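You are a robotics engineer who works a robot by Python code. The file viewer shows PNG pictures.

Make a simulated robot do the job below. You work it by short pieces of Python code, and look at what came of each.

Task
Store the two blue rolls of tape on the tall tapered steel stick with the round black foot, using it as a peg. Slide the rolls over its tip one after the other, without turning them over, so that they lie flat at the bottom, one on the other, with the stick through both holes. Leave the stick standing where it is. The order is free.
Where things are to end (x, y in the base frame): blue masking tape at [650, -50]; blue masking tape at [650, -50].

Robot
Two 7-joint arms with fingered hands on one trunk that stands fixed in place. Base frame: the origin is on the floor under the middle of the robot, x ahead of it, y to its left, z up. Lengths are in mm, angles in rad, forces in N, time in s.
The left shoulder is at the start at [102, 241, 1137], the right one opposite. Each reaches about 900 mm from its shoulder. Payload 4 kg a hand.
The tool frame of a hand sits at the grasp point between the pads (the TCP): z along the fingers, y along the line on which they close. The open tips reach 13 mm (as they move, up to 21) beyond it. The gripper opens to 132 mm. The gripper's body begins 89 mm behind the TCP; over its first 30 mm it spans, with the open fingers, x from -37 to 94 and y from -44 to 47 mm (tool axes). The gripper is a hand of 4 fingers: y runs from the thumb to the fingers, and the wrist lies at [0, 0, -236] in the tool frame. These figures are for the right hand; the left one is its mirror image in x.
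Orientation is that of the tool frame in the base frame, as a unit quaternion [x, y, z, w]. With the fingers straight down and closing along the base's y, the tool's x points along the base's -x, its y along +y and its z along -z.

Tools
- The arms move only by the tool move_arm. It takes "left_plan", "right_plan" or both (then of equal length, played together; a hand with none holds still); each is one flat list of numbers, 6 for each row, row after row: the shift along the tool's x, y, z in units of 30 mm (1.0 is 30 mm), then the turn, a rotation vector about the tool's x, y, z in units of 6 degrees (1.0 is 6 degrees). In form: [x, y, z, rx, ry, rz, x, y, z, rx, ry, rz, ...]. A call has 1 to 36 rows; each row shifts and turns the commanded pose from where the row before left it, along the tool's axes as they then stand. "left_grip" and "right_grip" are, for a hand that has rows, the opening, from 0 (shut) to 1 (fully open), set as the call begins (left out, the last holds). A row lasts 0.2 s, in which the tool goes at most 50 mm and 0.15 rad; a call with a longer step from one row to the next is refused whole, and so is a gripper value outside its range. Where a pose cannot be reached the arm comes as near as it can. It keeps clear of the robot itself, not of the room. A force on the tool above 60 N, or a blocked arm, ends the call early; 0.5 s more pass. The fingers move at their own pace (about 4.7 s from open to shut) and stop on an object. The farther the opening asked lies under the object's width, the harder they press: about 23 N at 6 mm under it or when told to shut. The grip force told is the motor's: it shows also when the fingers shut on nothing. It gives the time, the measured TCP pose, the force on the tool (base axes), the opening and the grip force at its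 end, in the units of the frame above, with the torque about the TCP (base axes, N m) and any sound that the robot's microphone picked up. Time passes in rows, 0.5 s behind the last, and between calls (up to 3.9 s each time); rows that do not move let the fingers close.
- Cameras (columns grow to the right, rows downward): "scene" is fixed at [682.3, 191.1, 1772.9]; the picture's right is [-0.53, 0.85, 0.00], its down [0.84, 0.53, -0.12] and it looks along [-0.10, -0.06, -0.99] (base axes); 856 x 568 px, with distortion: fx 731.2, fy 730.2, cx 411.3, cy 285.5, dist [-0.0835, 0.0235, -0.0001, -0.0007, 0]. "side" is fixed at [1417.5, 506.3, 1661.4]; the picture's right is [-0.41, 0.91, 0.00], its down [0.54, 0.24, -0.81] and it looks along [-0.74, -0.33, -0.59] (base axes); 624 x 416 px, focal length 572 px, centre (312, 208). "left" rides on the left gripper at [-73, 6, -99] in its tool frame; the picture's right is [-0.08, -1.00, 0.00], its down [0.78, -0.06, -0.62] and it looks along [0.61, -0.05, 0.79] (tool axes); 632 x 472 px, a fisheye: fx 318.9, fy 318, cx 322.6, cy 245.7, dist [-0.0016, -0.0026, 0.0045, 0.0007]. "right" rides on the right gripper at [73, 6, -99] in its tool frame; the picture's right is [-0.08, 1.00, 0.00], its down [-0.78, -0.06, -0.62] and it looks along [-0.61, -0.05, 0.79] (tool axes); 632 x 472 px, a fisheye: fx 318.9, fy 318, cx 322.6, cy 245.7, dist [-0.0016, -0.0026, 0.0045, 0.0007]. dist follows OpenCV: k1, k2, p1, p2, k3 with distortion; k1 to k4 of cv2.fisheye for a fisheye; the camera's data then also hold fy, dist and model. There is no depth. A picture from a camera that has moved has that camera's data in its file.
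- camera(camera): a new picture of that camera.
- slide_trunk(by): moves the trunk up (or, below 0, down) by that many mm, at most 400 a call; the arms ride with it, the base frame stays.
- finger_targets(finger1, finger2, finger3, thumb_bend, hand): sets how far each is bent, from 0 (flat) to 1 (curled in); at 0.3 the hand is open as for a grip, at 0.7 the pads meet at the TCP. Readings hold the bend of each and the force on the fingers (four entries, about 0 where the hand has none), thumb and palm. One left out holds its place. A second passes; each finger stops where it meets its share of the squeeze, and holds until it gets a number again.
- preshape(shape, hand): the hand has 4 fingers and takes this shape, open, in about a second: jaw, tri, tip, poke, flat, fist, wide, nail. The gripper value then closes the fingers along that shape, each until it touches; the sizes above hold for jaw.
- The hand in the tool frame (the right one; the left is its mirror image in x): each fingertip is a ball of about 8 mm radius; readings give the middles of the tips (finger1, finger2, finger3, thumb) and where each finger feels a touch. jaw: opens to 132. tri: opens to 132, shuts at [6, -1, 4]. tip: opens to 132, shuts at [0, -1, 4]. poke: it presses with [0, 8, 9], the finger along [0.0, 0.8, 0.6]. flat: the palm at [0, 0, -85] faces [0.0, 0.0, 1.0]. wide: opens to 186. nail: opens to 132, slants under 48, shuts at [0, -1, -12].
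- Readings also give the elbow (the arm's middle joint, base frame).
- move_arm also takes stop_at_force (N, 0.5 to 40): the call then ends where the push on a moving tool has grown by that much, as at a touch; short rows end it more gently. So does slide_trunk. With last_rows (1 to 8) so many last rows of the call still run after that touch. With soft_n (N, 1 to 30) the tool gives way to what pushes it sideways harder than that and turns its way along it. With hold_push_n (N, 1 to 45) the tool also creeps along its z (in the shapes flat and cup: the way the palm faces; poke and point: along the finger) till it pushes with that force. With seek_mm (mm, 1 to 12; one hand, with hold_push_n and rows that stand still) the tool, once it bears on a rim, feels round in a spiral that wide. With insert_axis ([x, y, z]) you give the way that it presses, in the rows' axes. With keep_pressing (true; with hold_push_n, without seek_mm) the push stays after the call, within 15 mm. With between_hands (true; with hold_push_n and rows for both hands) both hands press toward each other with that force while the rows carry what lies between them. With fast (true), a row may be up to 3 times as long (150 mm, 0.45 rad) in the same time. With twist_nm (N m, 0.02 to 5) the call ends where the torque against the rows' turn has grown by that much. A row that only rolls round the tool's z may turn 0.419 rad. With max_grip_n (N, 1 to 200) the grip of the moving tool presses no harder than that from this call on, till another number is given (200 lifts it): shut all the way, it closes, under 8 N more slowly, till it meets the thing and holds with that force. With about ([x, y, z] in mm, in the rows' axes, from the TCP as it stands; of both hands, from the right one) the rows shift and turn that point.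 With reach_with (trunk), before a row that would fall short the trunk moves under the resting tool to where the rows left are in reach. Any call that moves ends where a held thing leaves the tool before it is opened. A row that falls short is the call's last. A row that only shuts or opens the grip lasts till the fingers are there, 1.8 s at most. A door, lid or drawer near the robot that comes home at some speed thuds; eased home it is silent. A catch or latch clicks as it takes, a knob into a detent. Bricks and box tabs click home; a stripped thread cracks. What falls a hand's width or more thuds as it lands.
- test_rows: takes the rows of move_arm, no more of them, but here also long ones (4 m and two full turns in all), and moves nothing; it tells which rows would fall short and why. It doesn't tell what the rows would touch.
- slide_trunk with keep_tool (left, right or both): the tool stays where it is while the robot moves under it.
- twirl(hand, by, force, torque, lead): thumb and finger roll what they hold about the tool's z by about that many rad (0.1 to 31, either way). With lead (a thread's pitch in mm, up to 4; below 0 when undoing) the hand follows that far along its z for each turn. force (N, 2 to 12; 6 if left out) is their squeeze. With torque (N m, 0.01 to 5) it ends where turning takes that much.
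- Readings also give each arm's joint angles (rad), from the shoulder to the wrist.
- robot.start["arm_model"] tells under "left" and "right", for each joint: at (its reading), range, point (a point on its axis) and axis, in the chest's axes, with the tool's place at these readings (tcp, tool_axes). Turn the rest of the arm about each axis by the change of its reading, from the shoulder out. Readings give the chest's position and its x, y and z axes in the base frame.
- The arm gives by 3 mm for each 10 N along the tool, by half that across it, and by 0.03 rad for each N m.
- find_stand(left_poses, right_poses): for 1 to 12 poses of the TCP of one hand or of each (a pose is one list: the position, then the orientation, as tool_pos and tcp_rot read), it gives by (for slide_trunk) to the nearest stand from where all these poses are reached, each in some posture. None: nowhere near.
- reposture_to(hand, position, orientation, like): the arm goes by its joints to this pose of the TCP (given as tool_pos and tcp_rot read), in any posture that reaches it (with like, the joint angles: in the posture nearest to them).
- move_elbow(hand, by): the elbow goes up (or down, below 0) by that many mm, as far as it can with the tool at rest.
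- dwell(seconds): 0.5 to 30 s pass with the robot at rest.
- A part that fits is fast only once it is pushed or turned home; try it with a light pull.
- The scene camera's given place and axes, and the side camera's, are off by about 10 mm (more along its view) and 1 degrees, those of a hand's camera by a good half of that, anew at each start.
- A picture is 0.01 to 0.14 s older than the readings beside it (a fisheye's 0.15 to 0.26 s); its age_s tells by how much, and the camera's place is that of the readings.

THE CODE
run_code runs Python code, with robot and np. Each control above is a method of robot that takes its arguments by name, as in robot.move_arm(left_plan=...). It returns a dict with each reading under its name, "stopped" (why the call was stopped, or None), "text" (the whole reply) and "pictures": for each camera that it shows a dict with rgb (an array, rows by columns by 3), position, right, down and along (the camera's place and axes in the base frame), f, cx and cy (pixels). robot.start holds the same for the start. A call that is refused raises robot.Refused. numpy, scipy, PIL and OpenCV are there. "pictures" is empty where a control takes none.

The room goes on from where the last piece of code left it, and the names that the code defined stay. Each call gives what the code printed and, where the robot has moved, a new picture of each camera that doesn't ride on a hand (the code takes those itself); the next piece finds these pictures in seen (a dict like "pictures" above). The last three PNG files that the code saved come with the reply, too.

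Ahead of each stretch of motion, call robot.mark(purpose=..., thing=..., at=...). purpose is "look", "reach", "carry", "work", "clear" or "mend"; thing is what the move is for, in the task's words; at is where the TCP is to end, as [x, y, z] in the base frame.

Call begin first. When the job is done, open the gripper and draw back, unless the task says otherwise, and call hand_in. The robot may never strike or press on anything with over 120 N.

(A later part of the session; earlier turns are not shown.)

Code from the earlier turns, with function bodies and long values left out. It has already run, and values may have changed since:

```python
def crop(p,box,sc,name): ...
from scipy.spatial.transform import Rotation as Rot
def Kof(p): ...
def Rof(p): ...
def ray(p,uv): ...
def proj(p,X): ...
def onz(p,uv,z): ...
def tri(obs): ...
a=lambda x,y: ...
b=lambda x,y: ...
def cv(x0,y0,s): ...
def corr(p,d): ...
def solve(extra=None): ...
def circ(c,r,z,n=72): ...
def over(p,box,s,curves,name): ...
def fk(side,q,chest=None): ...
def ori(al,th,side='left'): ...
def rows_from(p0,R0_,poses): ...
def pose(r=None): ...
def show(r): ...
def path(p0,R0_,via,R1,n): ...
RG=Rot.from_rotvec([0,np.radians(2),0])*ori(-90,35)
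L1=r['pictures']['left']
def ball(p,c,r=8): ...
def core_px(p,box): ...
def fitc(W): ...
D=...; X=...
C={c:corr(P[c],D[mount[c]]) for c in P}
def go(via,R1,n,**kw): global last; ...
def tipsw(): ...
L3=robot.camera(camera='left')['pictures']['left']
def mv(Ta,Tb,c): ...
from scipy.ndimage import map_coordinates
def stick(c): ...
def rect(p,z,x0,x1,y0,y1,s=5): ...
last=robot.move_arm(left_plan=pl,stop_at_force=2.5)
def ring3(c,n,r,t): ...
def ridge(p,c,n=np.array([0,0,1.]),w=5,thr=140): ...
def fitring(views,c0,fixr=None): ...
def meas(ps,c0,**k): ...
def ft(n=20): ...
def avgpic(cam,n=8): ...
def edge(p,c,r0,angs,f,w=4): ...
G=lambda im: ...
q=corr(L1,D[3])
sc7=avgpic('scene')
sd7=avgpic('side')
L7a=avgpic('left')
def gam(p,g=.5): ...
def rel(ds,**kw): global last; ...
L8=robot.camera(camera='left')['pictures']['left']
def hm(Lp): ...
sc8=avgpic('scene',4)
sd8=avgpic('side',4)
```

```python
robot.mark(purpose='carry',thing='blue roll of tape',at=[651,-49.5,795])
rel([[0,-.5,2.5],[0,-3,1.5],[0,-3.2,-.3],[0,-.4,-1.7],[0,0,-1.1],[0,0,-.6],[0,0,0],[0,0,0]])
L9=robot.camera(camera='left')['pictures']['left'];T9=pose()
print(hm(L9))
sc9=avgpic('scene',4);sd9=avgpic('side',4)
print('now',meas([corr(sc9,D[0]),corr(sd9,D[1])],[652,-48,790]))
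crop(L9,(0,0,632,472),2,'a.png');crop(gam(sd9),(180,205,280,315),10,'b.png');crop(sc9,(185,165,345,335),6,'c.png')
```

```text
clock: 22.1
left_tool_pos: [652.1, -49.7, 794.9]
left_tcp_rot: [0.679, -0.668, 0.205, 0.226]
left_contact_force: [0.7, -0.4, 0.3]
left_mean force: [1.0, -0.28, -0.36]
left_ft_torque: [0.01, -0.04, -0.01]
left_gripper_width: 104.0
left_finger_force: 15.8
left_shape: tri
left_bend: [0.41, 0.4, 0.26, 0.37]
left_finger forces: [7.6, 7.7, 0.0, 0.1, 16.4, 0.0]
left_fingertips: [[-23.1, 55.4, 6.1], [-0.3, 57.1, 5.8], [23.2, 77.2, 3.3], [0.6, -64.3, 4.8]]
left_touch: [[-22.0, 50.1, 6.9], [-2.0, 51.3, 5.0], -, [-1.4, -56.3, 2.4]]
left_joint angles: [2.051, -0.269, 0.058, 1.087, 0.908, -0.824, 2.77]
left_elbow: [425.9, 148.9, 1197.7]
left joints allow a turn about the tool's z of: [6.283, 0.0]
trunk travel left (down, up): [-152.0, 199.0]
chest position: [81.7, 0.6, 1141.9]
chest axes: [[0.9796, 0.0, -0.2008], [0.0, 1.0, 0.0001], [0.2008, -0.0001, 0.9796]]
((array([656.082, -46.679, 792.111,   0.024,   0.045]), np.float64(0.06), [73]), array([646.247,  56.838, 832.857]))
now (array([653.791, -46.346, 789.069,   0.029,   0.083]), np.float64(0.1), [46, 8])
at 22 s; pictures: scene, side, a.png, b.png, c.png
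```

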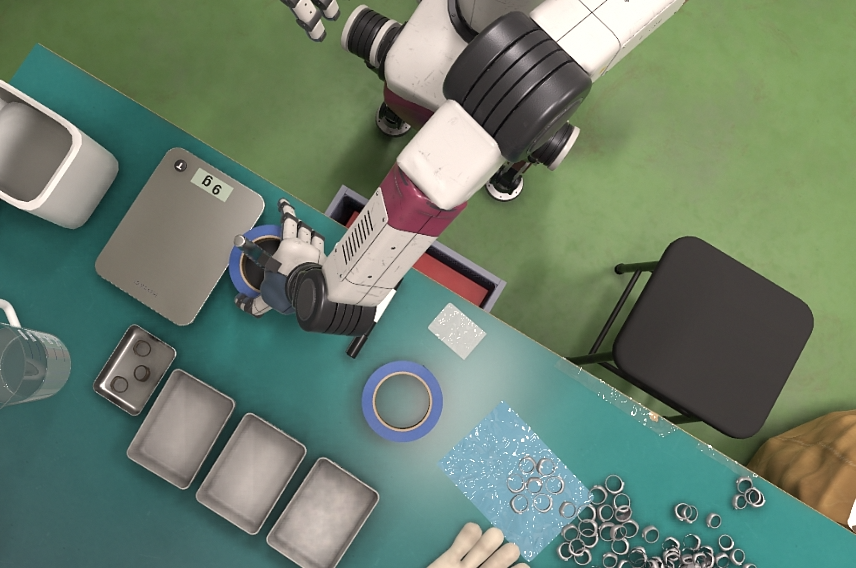

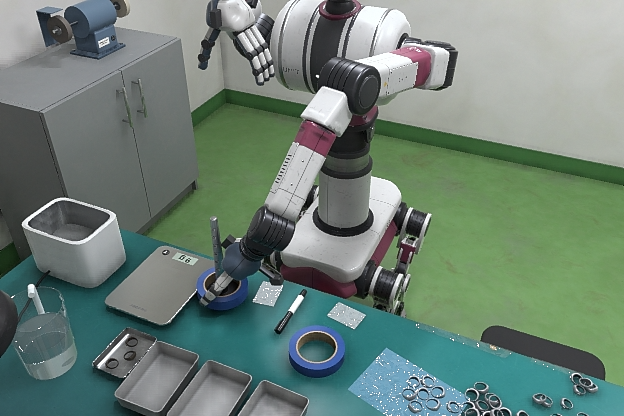

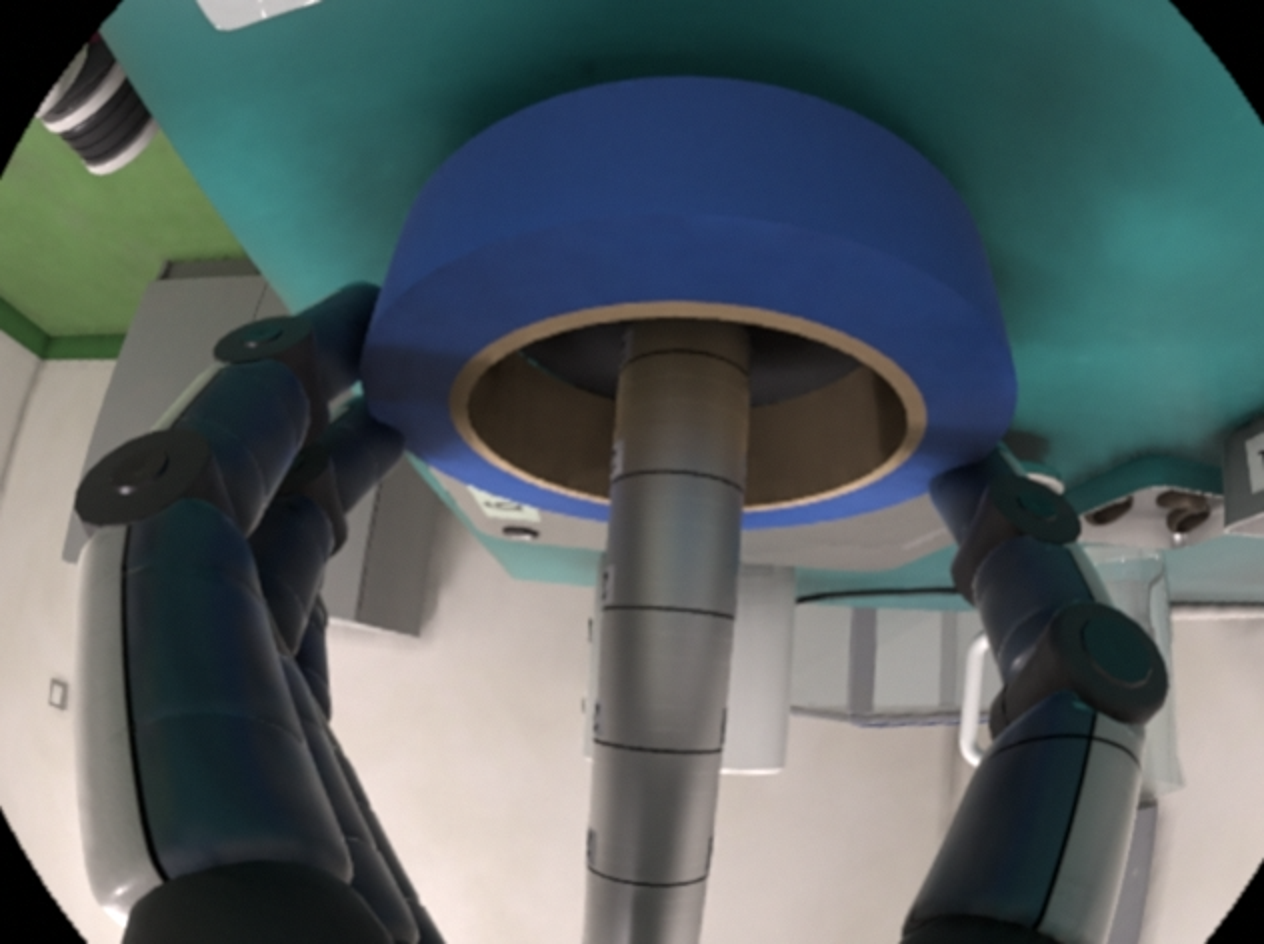

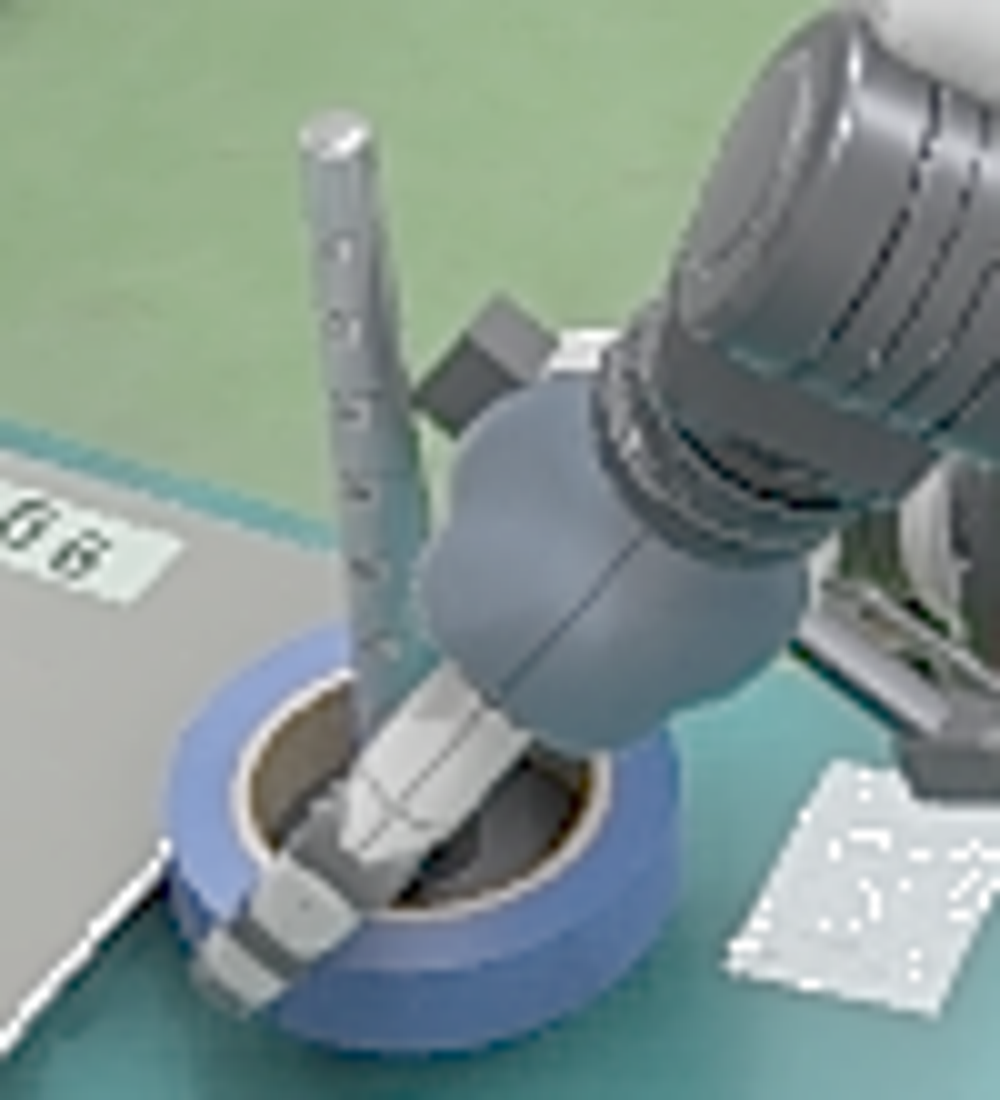

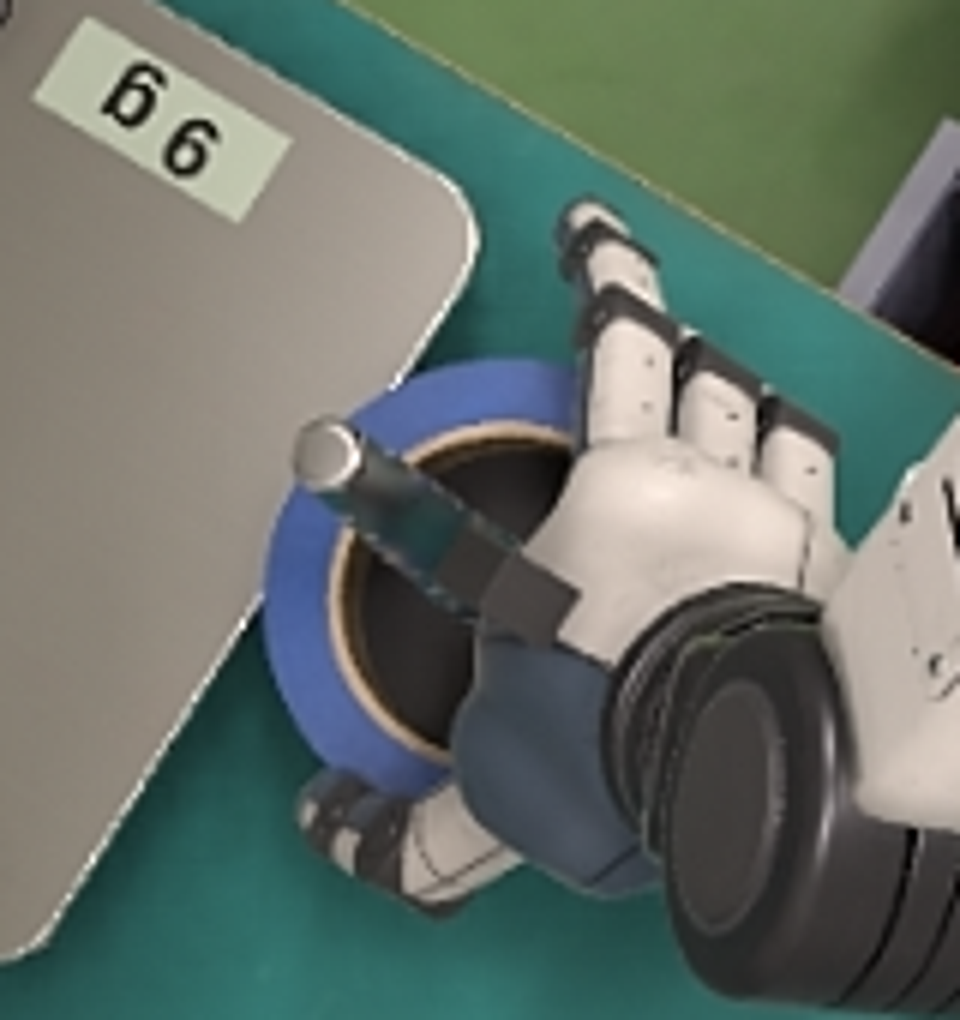

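```python
robot.mark(purpose='clear',thing='blue roll of tape',at=[652,-49.7,795])
last=robot.move_arm(left_plan=[0.]*6,left_grip=1.0); show(last)
L10=robot.camera(camera='left')['pictures']['left'];T10=pose()
print(hm(L10))
sc9=avgpic('scene',4);sd9=avgpic('side',4)
print('now',meas([corr(sc9,D[0]),corr(sd9,D[1])],[653,-47,789]))
crop(L10,(0,0,632,472),2,'a.png');crop(gam(sd9),(180,205,280,315),10,'b.png');crop(sc9,(185,165,345,335),6,'c.png')
```

```text
clock: 23.7
left_tool_pos: [651.6, -50.6, 794.7]
left_tcp_rot: [0.678, -0.669, 0.203, 0.226]
left_contact_force: [-0.4, -0.6, -1.1]
left_mean force: [0.04, -0.2, 0.08]
left_ft_torque: [-0.02, -0.03, -0.02]
left_gripper_width: 131.7
left_finger_force: 0.0
left_shape: tri
left_bend: [0.3, 0.3, 0.02, 0.29]
left_finger forces: [0.0, 0.1, 0.0, 0.1, 0.1, 0.0]
left_fingertips: [[-23.1, 73.3, 4.8], [-0.1, 73.7, 5.2], [22.9, 101.0, -10.5], [0.3, -76.2, 3.8]]
left_joint angles: [2.049, -0.269, 0.058, 1.087, 0.908, -0.824, 2.77]
left_elbow: [426.4, 148.6, 1197.9]
left joints allow a turn about the tool's z of: [6.283, 0.0]
trunk travel left (down, up): [-152.0, 199.0]
chest position: [81.6, 0.7, 1141.8]
chest axes: [[0.9796, 0.0, -0.2008], [0.0, 1.0, 0.0], [0.2008, 0.0, 0.9796]]
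((array([656.941, -45.023, 790.827,   0.045,   0.114]), np.float64(0.07), [33]), array([646.448,  56.538, 831.144]))
now (array([654.354, -44.391, 789.069,   0.073,   0.158]), np.float64(0.12), [46, 9])
at 24 s; pictures: scene, side, a.png, b.png, c.png
```

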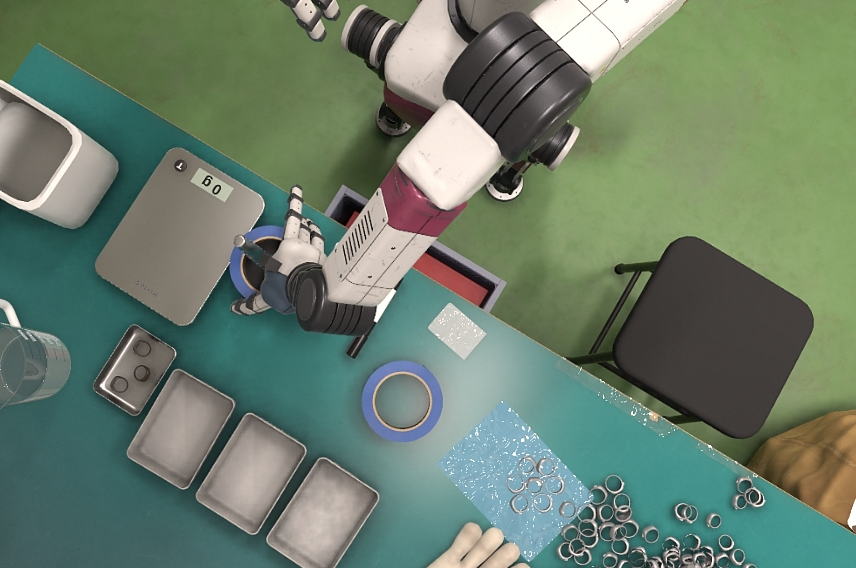

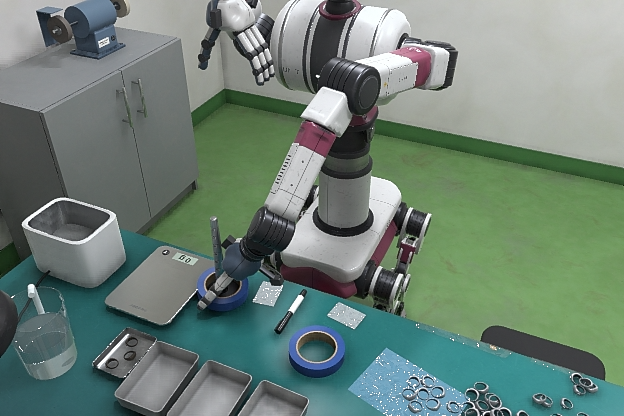

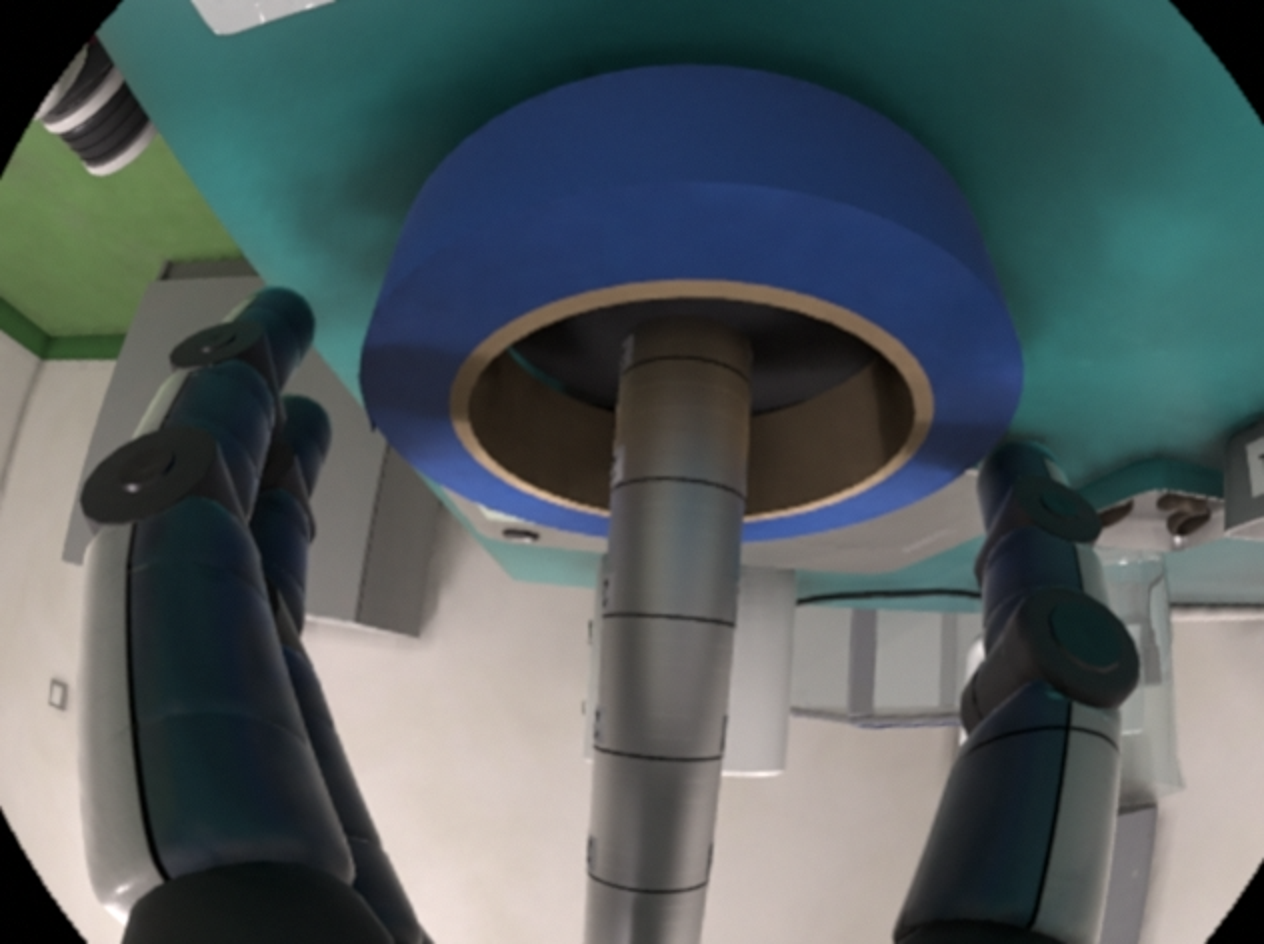

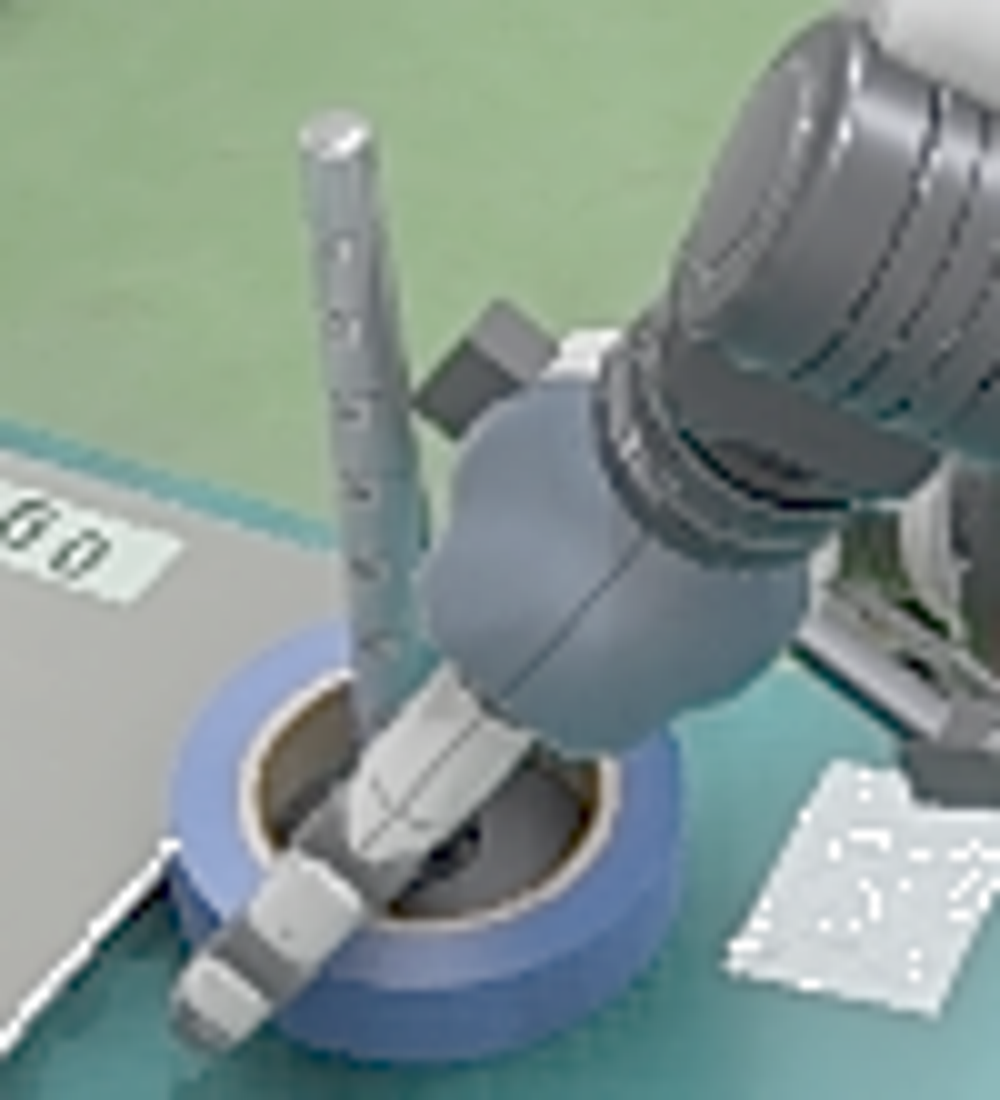

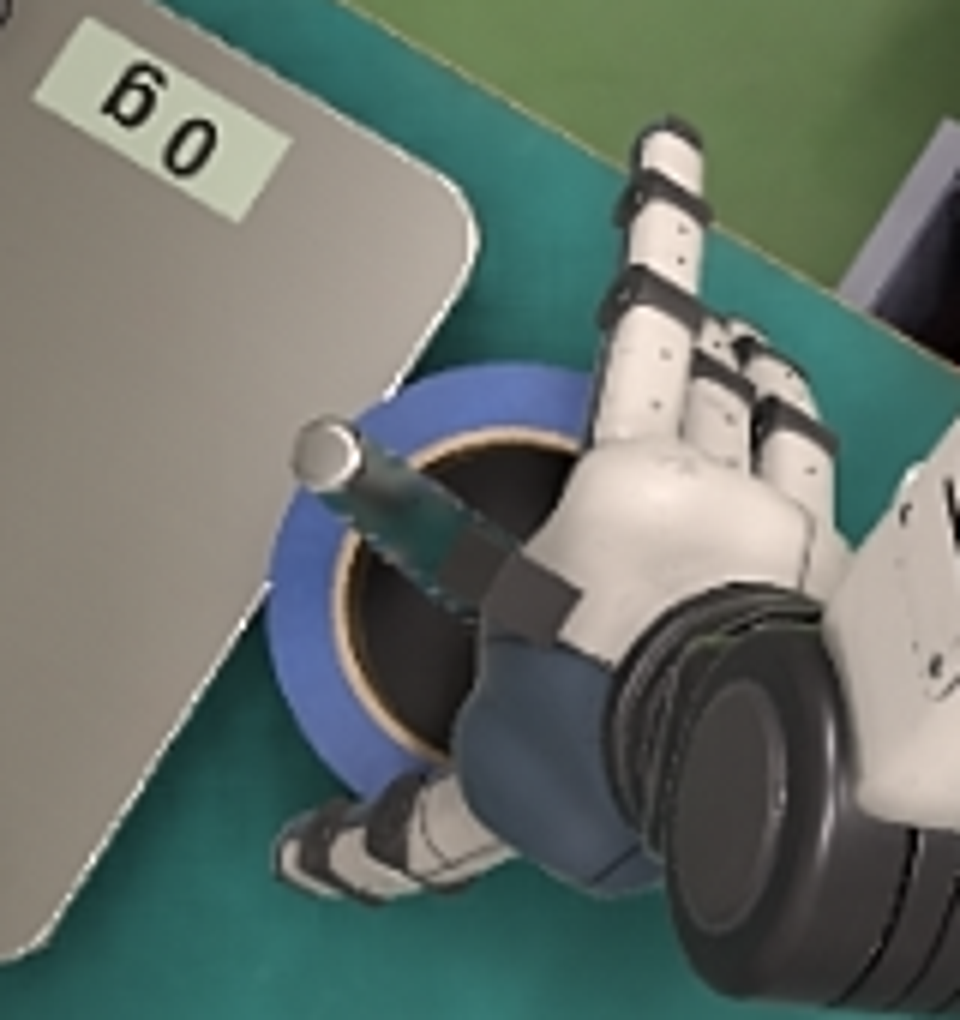

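```python
def tilt(nx,ny): n=np.array([nx,ny,1.]);n/=np.linalg.norm(n);ax=np.cross([0,0,1],n);return Rot.from_rotvec(ax)
RG2=Rot.from_rotvec([0,np.radians(2),0])*ori(-90,37); off=np.array([-.8,2.5,2.3])
Rn=tilt(.048,.118); tp=np.array([654.4,-44.6,789.3])+Rn.apply(off); print(tp)
robot.mark(purpose='mend',thing='blue roll of tape',at=[float(v) for v in tp])
go([tp],Rn*RG2,3)
last=robot.move_arm(left_plan=[0.]*6,left_grip=0.72,max_grip_n=16); show(last); print(tipsw())
L11=robot.camera(camera='left')['pictures']['left'];T11=pose()
def hm(Lp,n0=(0,0)):
    q=corr(Lp,D[3]); p,R=pose(); v=np.r_[p+[3,0,-2],n0]
    for w in (10,8,6):
        uv=ridge(q,v[:3],np.r_[v[3:],1],w=w,thr=90); o=fitring([(q,uv)],v[:3]); v=o[0]
    return o,q['position']
print(hm(L11,(.045,.11)))
sc9=avgpic('scene',4);sd9=avgpic('side',4)
print('now',meas([corr(sc9,D[0]),corr(sd9,D[1])],[654,-45,789]))
crop(L11,(0,0,632,472),2,'a.png')
```

```text
[653.703 -41.846 791.328]
clock: 24.8
left_tool_pos: [653.8, -41.7, 790.0]
left_tcp_rot: [0.666, -0.647, 0.236, 0.289]
left_contact_force: [0.1, -0.7, 0.4]
left_ft_torque: [0.01, -0.05, -0.01]
left_gripper_width: 131.7
left_finger_force: 0.2
left_shape: tri
left_bend: [0.3, 0.3, 0.01, 0.29]
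left_finger forces: [0.1, 0.0, 0.0, 0.0, 0.0, 0.1]
left_fingertips: [[-23.1, 73.3, 4.8], [-0.1, 73.7, 5.2], [23.2, 101.3, -12.0], [0.3, -76.2, 3.8]]
left_joint angles: [1.969, -0.168, 0.108, 1.023, 0.93, -0.909, 2.695]
left_elbow: [439.4, 184.1, 1173.4]
left joints allow a turn about the tool's z of: [6.283, -0.349]
trunk travel left (down, up): [-152.0, 199.0]
chest position: [81.6, 0.6, 1141.8]
chest axes: [[0.9797, 0.0001, -0.2007], [0.0, 1.0, 0.0001], [0.2007, -0.0001, 0.9797]]
clock: 26.3
left_tool_pos: [654.4, -39.9, 790.4]
left_tcp_rot: [0.666, -0.646, 0.235, 0.289]
left_contact_force: [-1.6, 0.6, 0.1]
left_mean force: [-0.45, -0.2, -0.24]
left_ft_torque: [-0.03, 0.04, 0.04]
left_gripper_width: 103.0
left_finger_force: 15.8
left_shape: tri
left_bend: [0.41, 0.38, 0.11, 0.38]
left_finger forces: [7.5, 8.5, 0.1, 0.0, 15.1, 0.0]
left_fingertips: [[-23.0, 55.9, 6.2], [-0.1, 59.3, 4.6], [22.9, 91.3, -4.6], [0.7, -63.3, 3.5]]
left_touch: [[-22.1, 49.7, 5.5], [1.0, 54.7, 6.4], -, [-0.6, -57.5, -1.0]]
left_joint angles: [1.967, -0.168, 0.108, 1.019, 0.929, -0.911, 2.697]
left_elbow: [439.4, 184.1, 1173.4]
left joints allow a turn about the tool's z of: [6.283, -0.349]
trunk travel left (down, up): [-152.0, 199.0]
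chest position: [81.6, 0.7, 1141.8]
chest axes: [[0.9796, 0.0, -0.2008], [0.0, 1.0, 0.0], [0.2008, 0.0, 0.9796]]
[[597.056 -27.383 774.676]
 [595.013 -42.874 791.833]
 [564.93  -53.144 816.876]
 [717.317 -42.949 783.202]]
((array([656.378, -43.572, 790.545,   0.038,   0.13 ]), np.float64(0.07), [71]), array([649.861,  69.881, 811.761]))
now (array([654.27 , -43.571, 788.621,   0.033,   0.143]), np.float64(0.09), [63, 12])
at 26 s; pictures: scene, side, a.png
```

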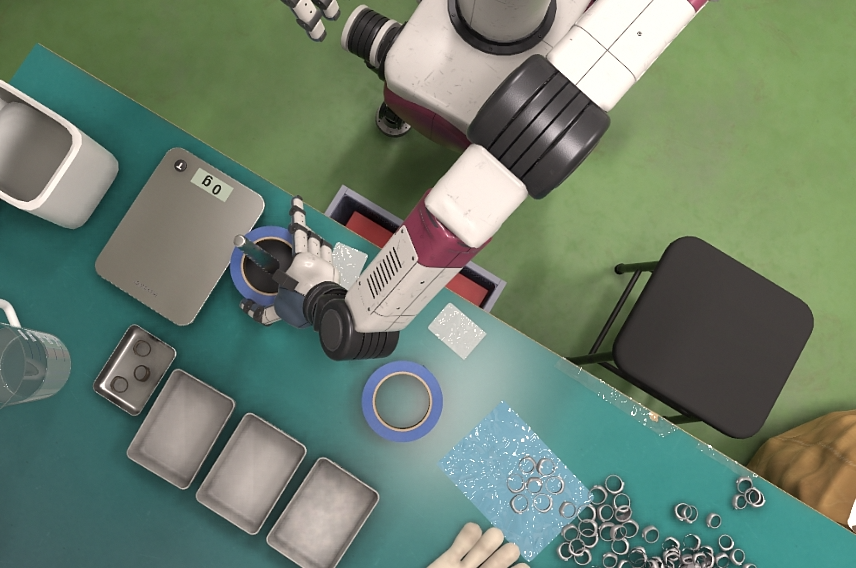

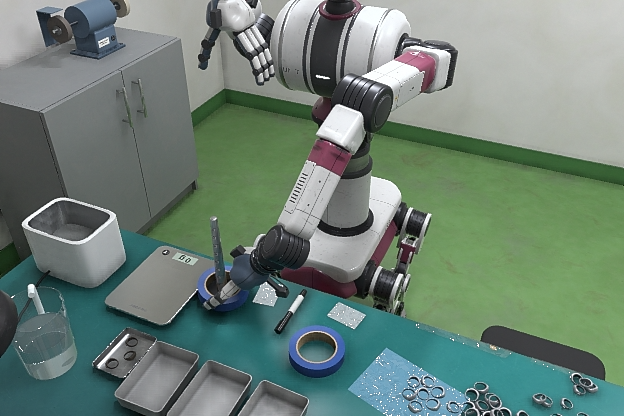

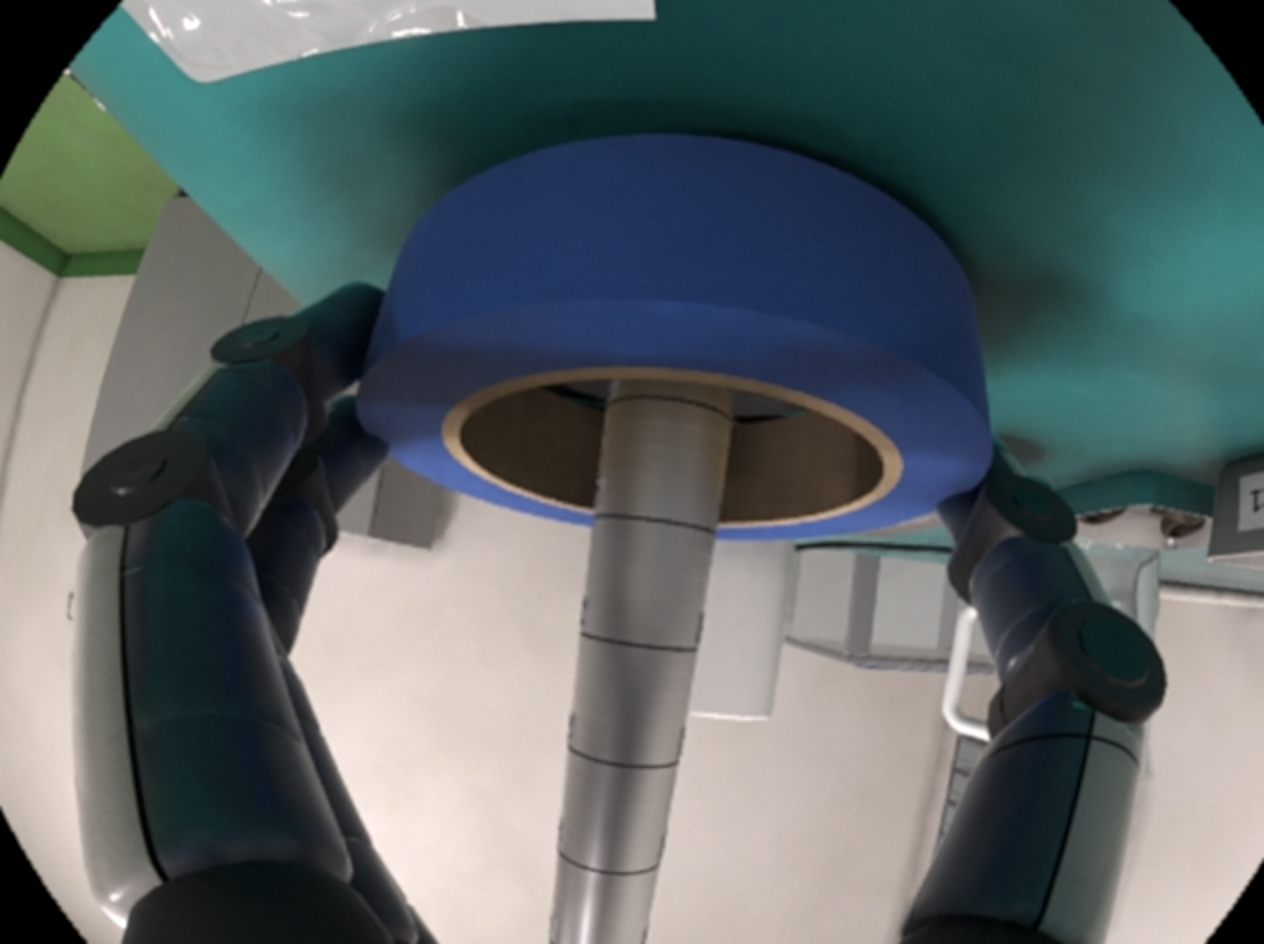

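```python
p,R=pose(); c0=np.array([654.3,-43.6,788.8]); Rn0=tilt(.035,.133)
offg=Rn0.inv().apply(p-c0); Rg=Rn0.inv()*R
keys=[([654.2,-43.9,790.5],(.03,.12)),([653.8,-45,793.3],(.02,.085)),([653.3,-47.5,795.3],(.01,.05)),([652.9,-51,795.5],(0,.025)),([652.8,-53.3,794.2],(0,.02)),([652.8,-53.6,792.5],(0,.02)),([652.8,-53.6,791.4],(0,.02)),([652.8,-53.6,790.8],(0,.02))]
poses=[(np.array(c)+tilt(*n).apply(offg),tilt(*n)*Rg) for c,n in keys]
pl=rows_from(p,R,poses)+[0.]*12
t=robot.test_rows(left_plan=pl)['text'];print(t,poses[-1][0],poses[-1][0]+poses[-1][1].apply([54,0,-105]))
assert t.startswith('every')
robot.mark(purpose='mend',thing='blue roll of tape',at=[float(v) for v in poses[-1][0]])
last=robot.move_arm(left_plan=pl); show(last)
L12=robot.camera(camera='left')['pictures']['left'];T12=pose()
print(hm(L12,(0,.02)))
sc9=avgpic('scene',4);sd9=avgpic('side',4)
print('now',meas([corr(sc9,D[0]),corr(sd9,D[1])],[653,-53,791]))
crop(L12,(0,0,632,472),2,'a.png');crop(gam(sd9),(180,205,280,315),10,'b.png');crop(sc9,(185,165,345,335),6,'c.png')
```

```text
every row is in reach
left fingertips at the last pose, as now bent (base frame): [[595.0, -37.0, 777.0], [592.0, -54.0, 792.0], [561.0, -68.0, 813.0], [715.0, -54.0, 787.0]] [652.836 -50.102 792.805] [658.138 -29.736 908.986]
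clock: 28.4
left_tool_pos: [653.0, -50.8, 793.1]
left_tcp_rot: [0.676, -0.663, 0.21, 0.242]
left_contact_force: [-0.4, -0.1, -0.9]
left_mean force: [-0.38, -0.11, -0.93]
left_ft_torque: [-0.03, -0.03, -0.01]
left_gripper_width: 104.9
left_finger_force: 16.0
left_shape: tri
left_bend: [0.42, 0.39, 0.22, 0.36]
left_finger forces: [6.8, 7.8, 0.1, 0.0, 14.6, 0.1]
left_fingertips: [[-23.0, 55.6, 4.6], [-0.4, 57.9, 5.0], [23.1, 82.3, 3.1], [-0.3, -63.7, 4.2]]
left_touch: [[-22.1, 49.5, 6.3], [1.0, 53.7, 6.6], -, [-0.9, -57.8, -0.3]]
left_joint angles: [2.023, -0.25, 0.07, 1.058, 0.906, -0.848, 2.766]
left_elbow: [431.1, 154.7, 1188.8]
left joints allow a turn about the tool's z of: [6.283, -0.175]
trunk travel left (down, up): [-152.0, 199.0]
chest position: [81.7, 0.7, 1141.8]
chest axes: [[0.9796, 0.0, -0.2009], [0.0, 1.0, 0.0], [0.2009, 0.0, 0.9796]]
((array([655.806, -53.089, 793.133,  -0.   ,   0.012]), np.float64(0.08), [72]), array([647.926,  56.932, 826.147]))
now (array([653.667, -53.403, 791.11 ,  -0.008,   0.027]), np.float64(0.08), [53, 6])
at 28 s; pictures: scene, side, a.png, b.png, c.png
```

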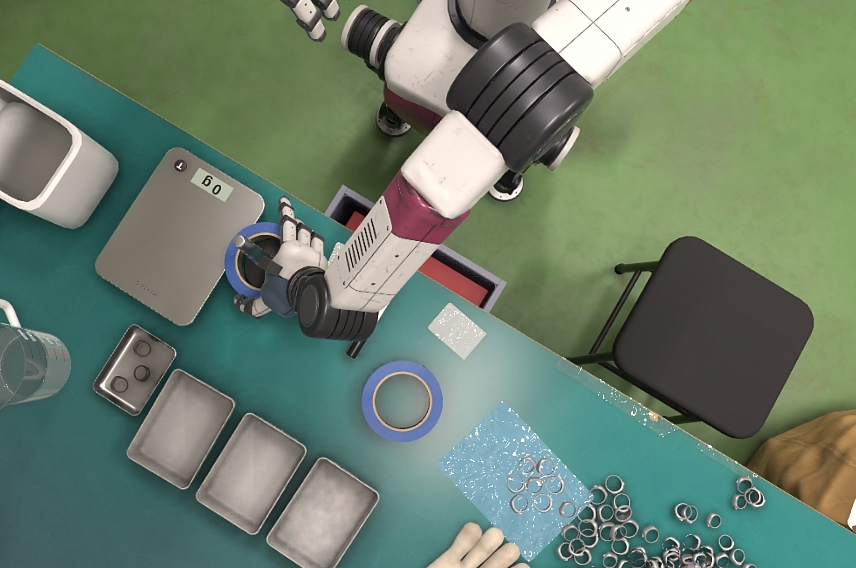

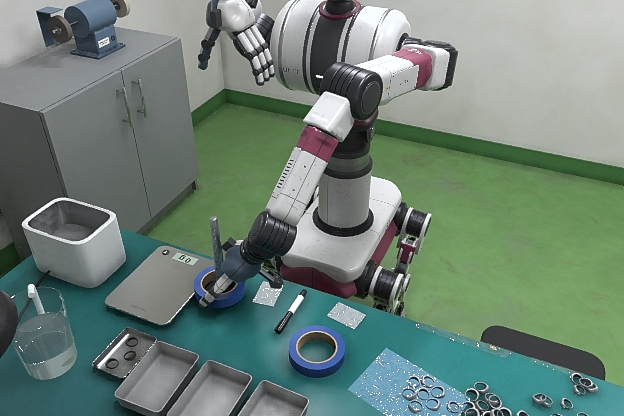

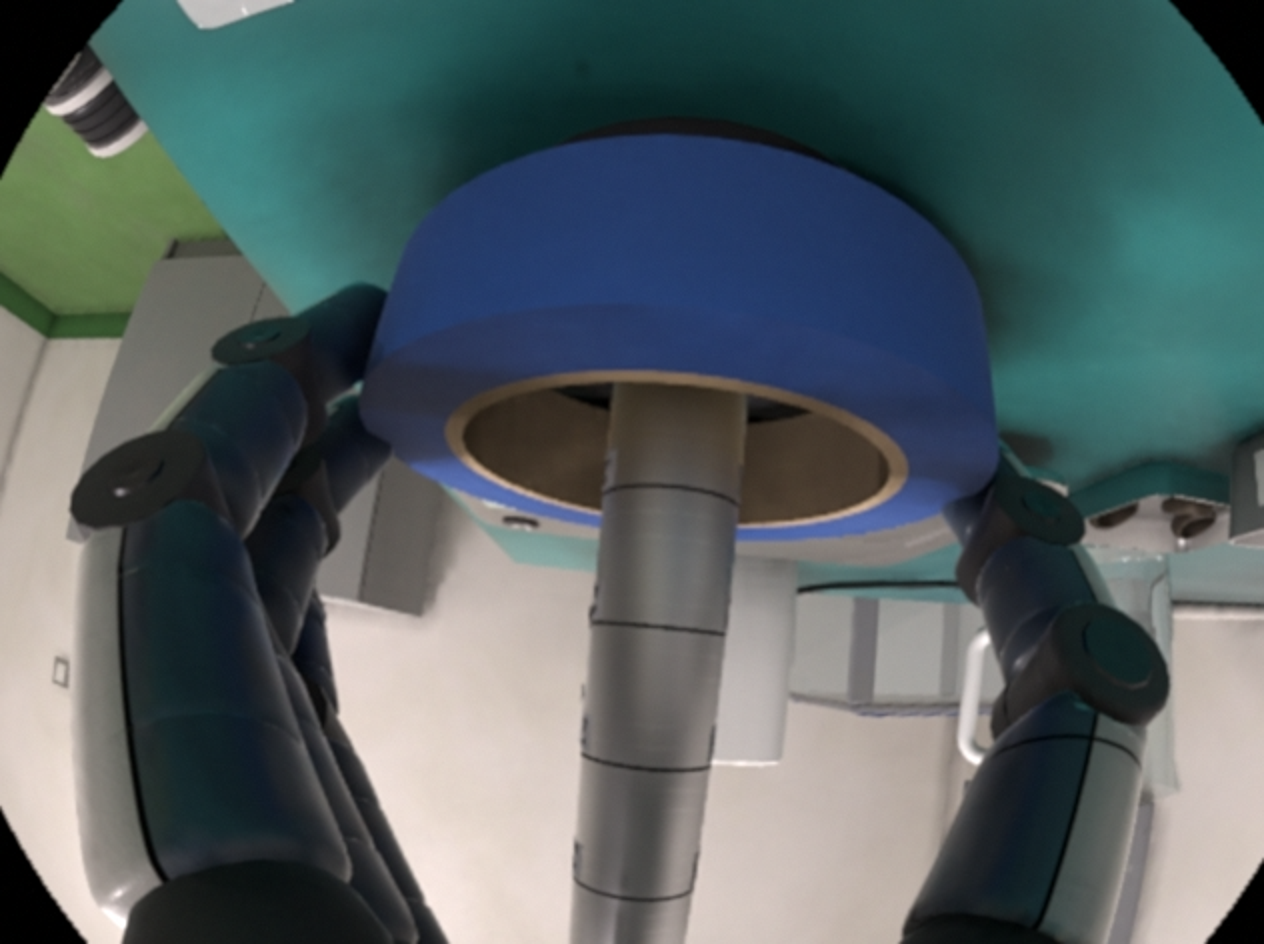

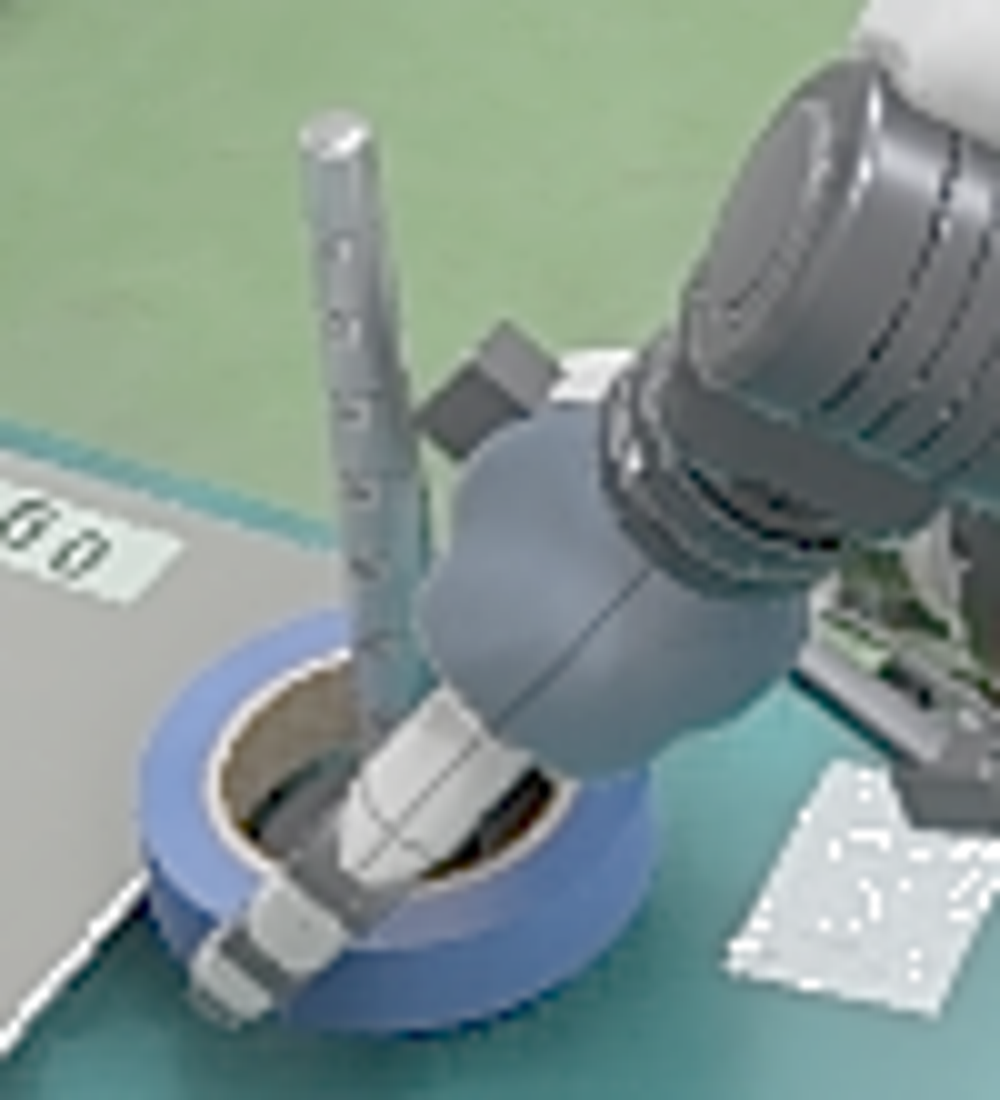

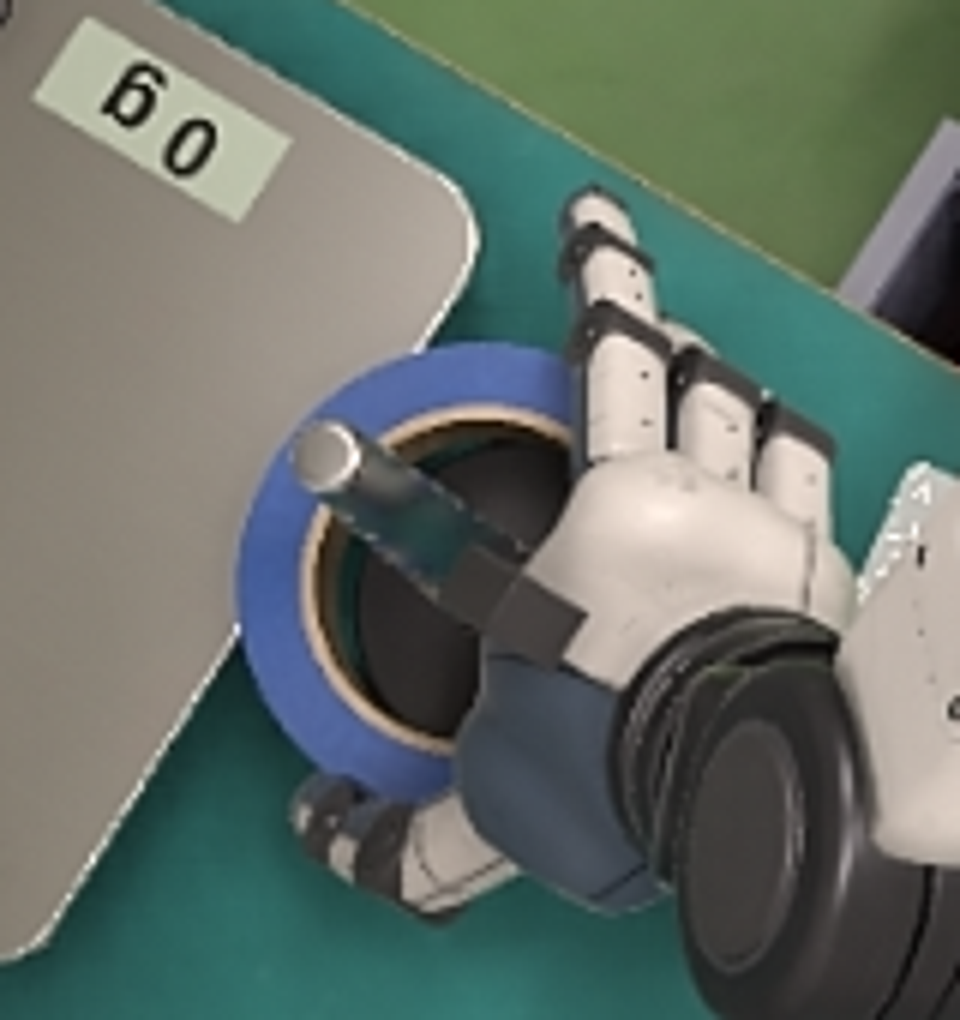

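```python
rel([[-.4,0,-.9]])
robot.mark(purpose='clear',thing='blue roll of tape',at=[652.6,-50.8,792.2])
last=robot.move_arm(left_plan=[0.]*6,left_grip=1.0); show(last)
L13=robot.camera(camera='left')['pictures']['left'];T13=pose()
print(hm(L13,(0,.02)))
sc9=avgpic('scene',4);sd9=avgpic('side',4)
print('now',meas([corr(sc9,D[0]),corr(sd9,D[1])],[653,-53,790.5]))
crop(L13,(0,0,632,472),2,'a.png');crop(sc9,(185,165,345,335),6,'c.png')
```

```text
clock: 28.9
left_tool_pos: [651.3, -52.4, 792.3]
left_tcp_rot: [0.676, -0.663, 0.21, 0.242]
left_contact_force: [0.6, 0.2, -0.8]
left_ft_torque: [0.0, 0.01, 0.01]
left_gripper_width: 104.9
left_finger_force: 16.1
left_shape: tri
left_bend: [0.42, 0.39, 0.22, 0.36]
left_finger forces: [6.8, 7.8, 0.0, 0.0, 14.7, 0.0]
left_fingertips: [[-23.0, 55.6, 4.6], [-0.4, 57.9, 5.0], [23.1, 82.3, 3.1], [-0.3, -63.7, 4.2]]
left_touch: [[-22.5, 50.0, 6.6], [1.2, 54.5, 5.5], -, [-1.7, -56.8, 0.2]]
left_joint angles: [2.025, -0.251, 0.07, 1.061, 0.908, -0.845, 2.765]
left_elbow: [429.2, 151.9, 1192.8]
left joints allow a turn about the tool's z of: [6.283, -0.175]
trunk travel left (down, up): [-152.0, 199.0]
chest position: [81.6, 0.7, 1141.8]
chest axes: [[0.9796, 0.0, -0.2008], [0.0, 1.0, 0.0], [0.2008, 0.0, 0.9796]]
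clock: 30.5
left_tool_pos: [651.2, -52.5, 792.2]
left_tcp_rot: [0.676, -0.663, 0.21, 0.242]
left_contact_force: [0.0, 0.2, 0.0]
left_mean force: [0.05, 0.1, -0.24]
left_ft_torque: [0.0, 0.02, 0.01]
left_gripper_width: 131.7
left_finger_force: 0.0
left_shape: tri
left_bend: [0.3, 0.3, 0.01, 0.3]
left_finger forces: [0.0, 0.1, 0.0, 0.1, 0.1, 0.1]
left_fingertips: [[-22.7, 73.3, 5.0], [0.4, 74.6, 5.7], [22.1, 102.6, -10.9], [-0.2, -76.1, 3.2]]
left_joint angles: [2.025, -0.251, 0.072, 1.061, 0.908, -0.845, 2.765]
left_elbow: [429.2, 151.9, 1192.8]
left joints allow a turn about the tool's z of: [6.283, -0.175]
trunk travel left (down, up): [-152.0, 199.0]
chest position: [81.6, 0.7, 1141.8]
chest axes: [[0.9796, 0.0, -0.2007], [0.0, 1.0, 0.0], [0.2007, 0.0, 0.9796]]
Traceback (most recent call last):
  File "code23", line 12, in hm
    uv=ridge(q,v[:3],np.r_[v[3:],1],w=w,thr=90); o=fitring([(q,uv)],v[:3]); v=o[0]
                                                   ~~~~~~~^^^^^^^^^^^^^^^^
  File "code17", line 26, in fitring
    s=least_squares(res,np.r_[c0,0,0],loss='soft_l1',f_scale=.4);return s.x,np.std(s.fun).round(2),[len(v[1]) for v in views]
  File "code17", line 23, in res
    d=ray(p,uv);W=p['position']+d*(((v[:3]-p['position'])@n)/(d@n))[:,None]
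  File "code2", line 12, in ray
    n=n.reshape(-1,2); d=np.c_[n,np.ones(len(n))]@Rof(p)
      ^^^^^^^^^
AttributeError: 'NoneType' object has no attribute 'reshape'
at 30 s; pictures: scene, side
```

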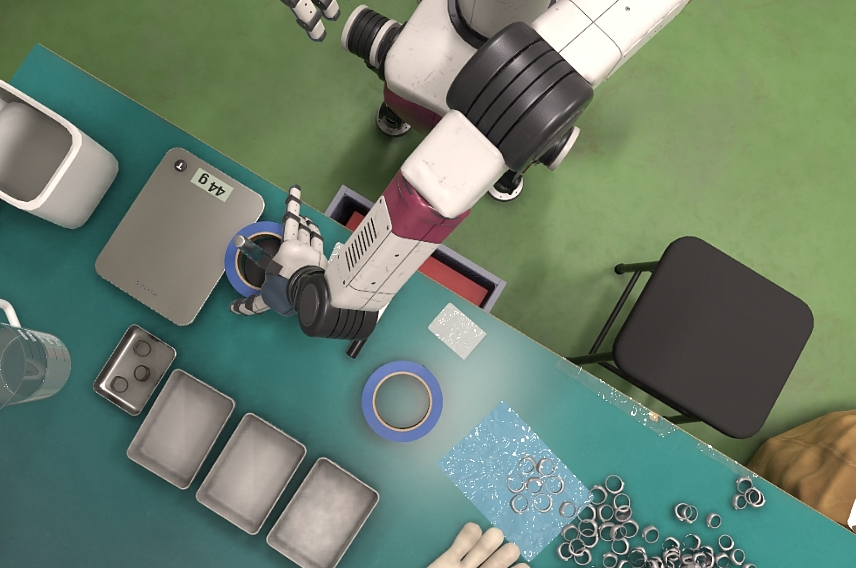

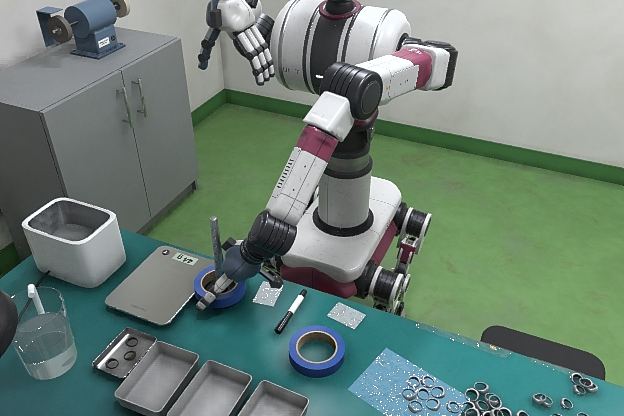

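```python
def hm(Lp,c0,n0=(0,0)):
    q=corr(Lp,D[3]); best=None
    for dz in (-4,-2,0,2,4):
        uv=ridge(q,np.array(c0,float)+[0,0,dz],np.r_[n0,1.],w=8,thr=90)
        if best is None or len(uv)>len(best): best=uv
    return fitring([(q,best)],c0) if len(best)>10 else None
print(hm(L13,[655.5,-53,793],(0,.02)))
sc9=avgpic('scene',4);sd9=avgpic('side',4)
print('now',meas([corr(sc9,D[0]),corr(sd9,D[1])],[653,-53,790.5]))
crop(L13,(0,0,632,472),2,'a.png');crop(sc9,(185,165,345,335),6,'c.png')
```

```text
(array([655.175, -54.052, 794.723,   0.004,   0.013]), np.float64(0.09), [59])
now (array([652.751, -53.857, 791.351,  -0.008,   0.029]), np.float64(0.07), [54, 3])
at 30 s; pictures: a.png, c.png
```

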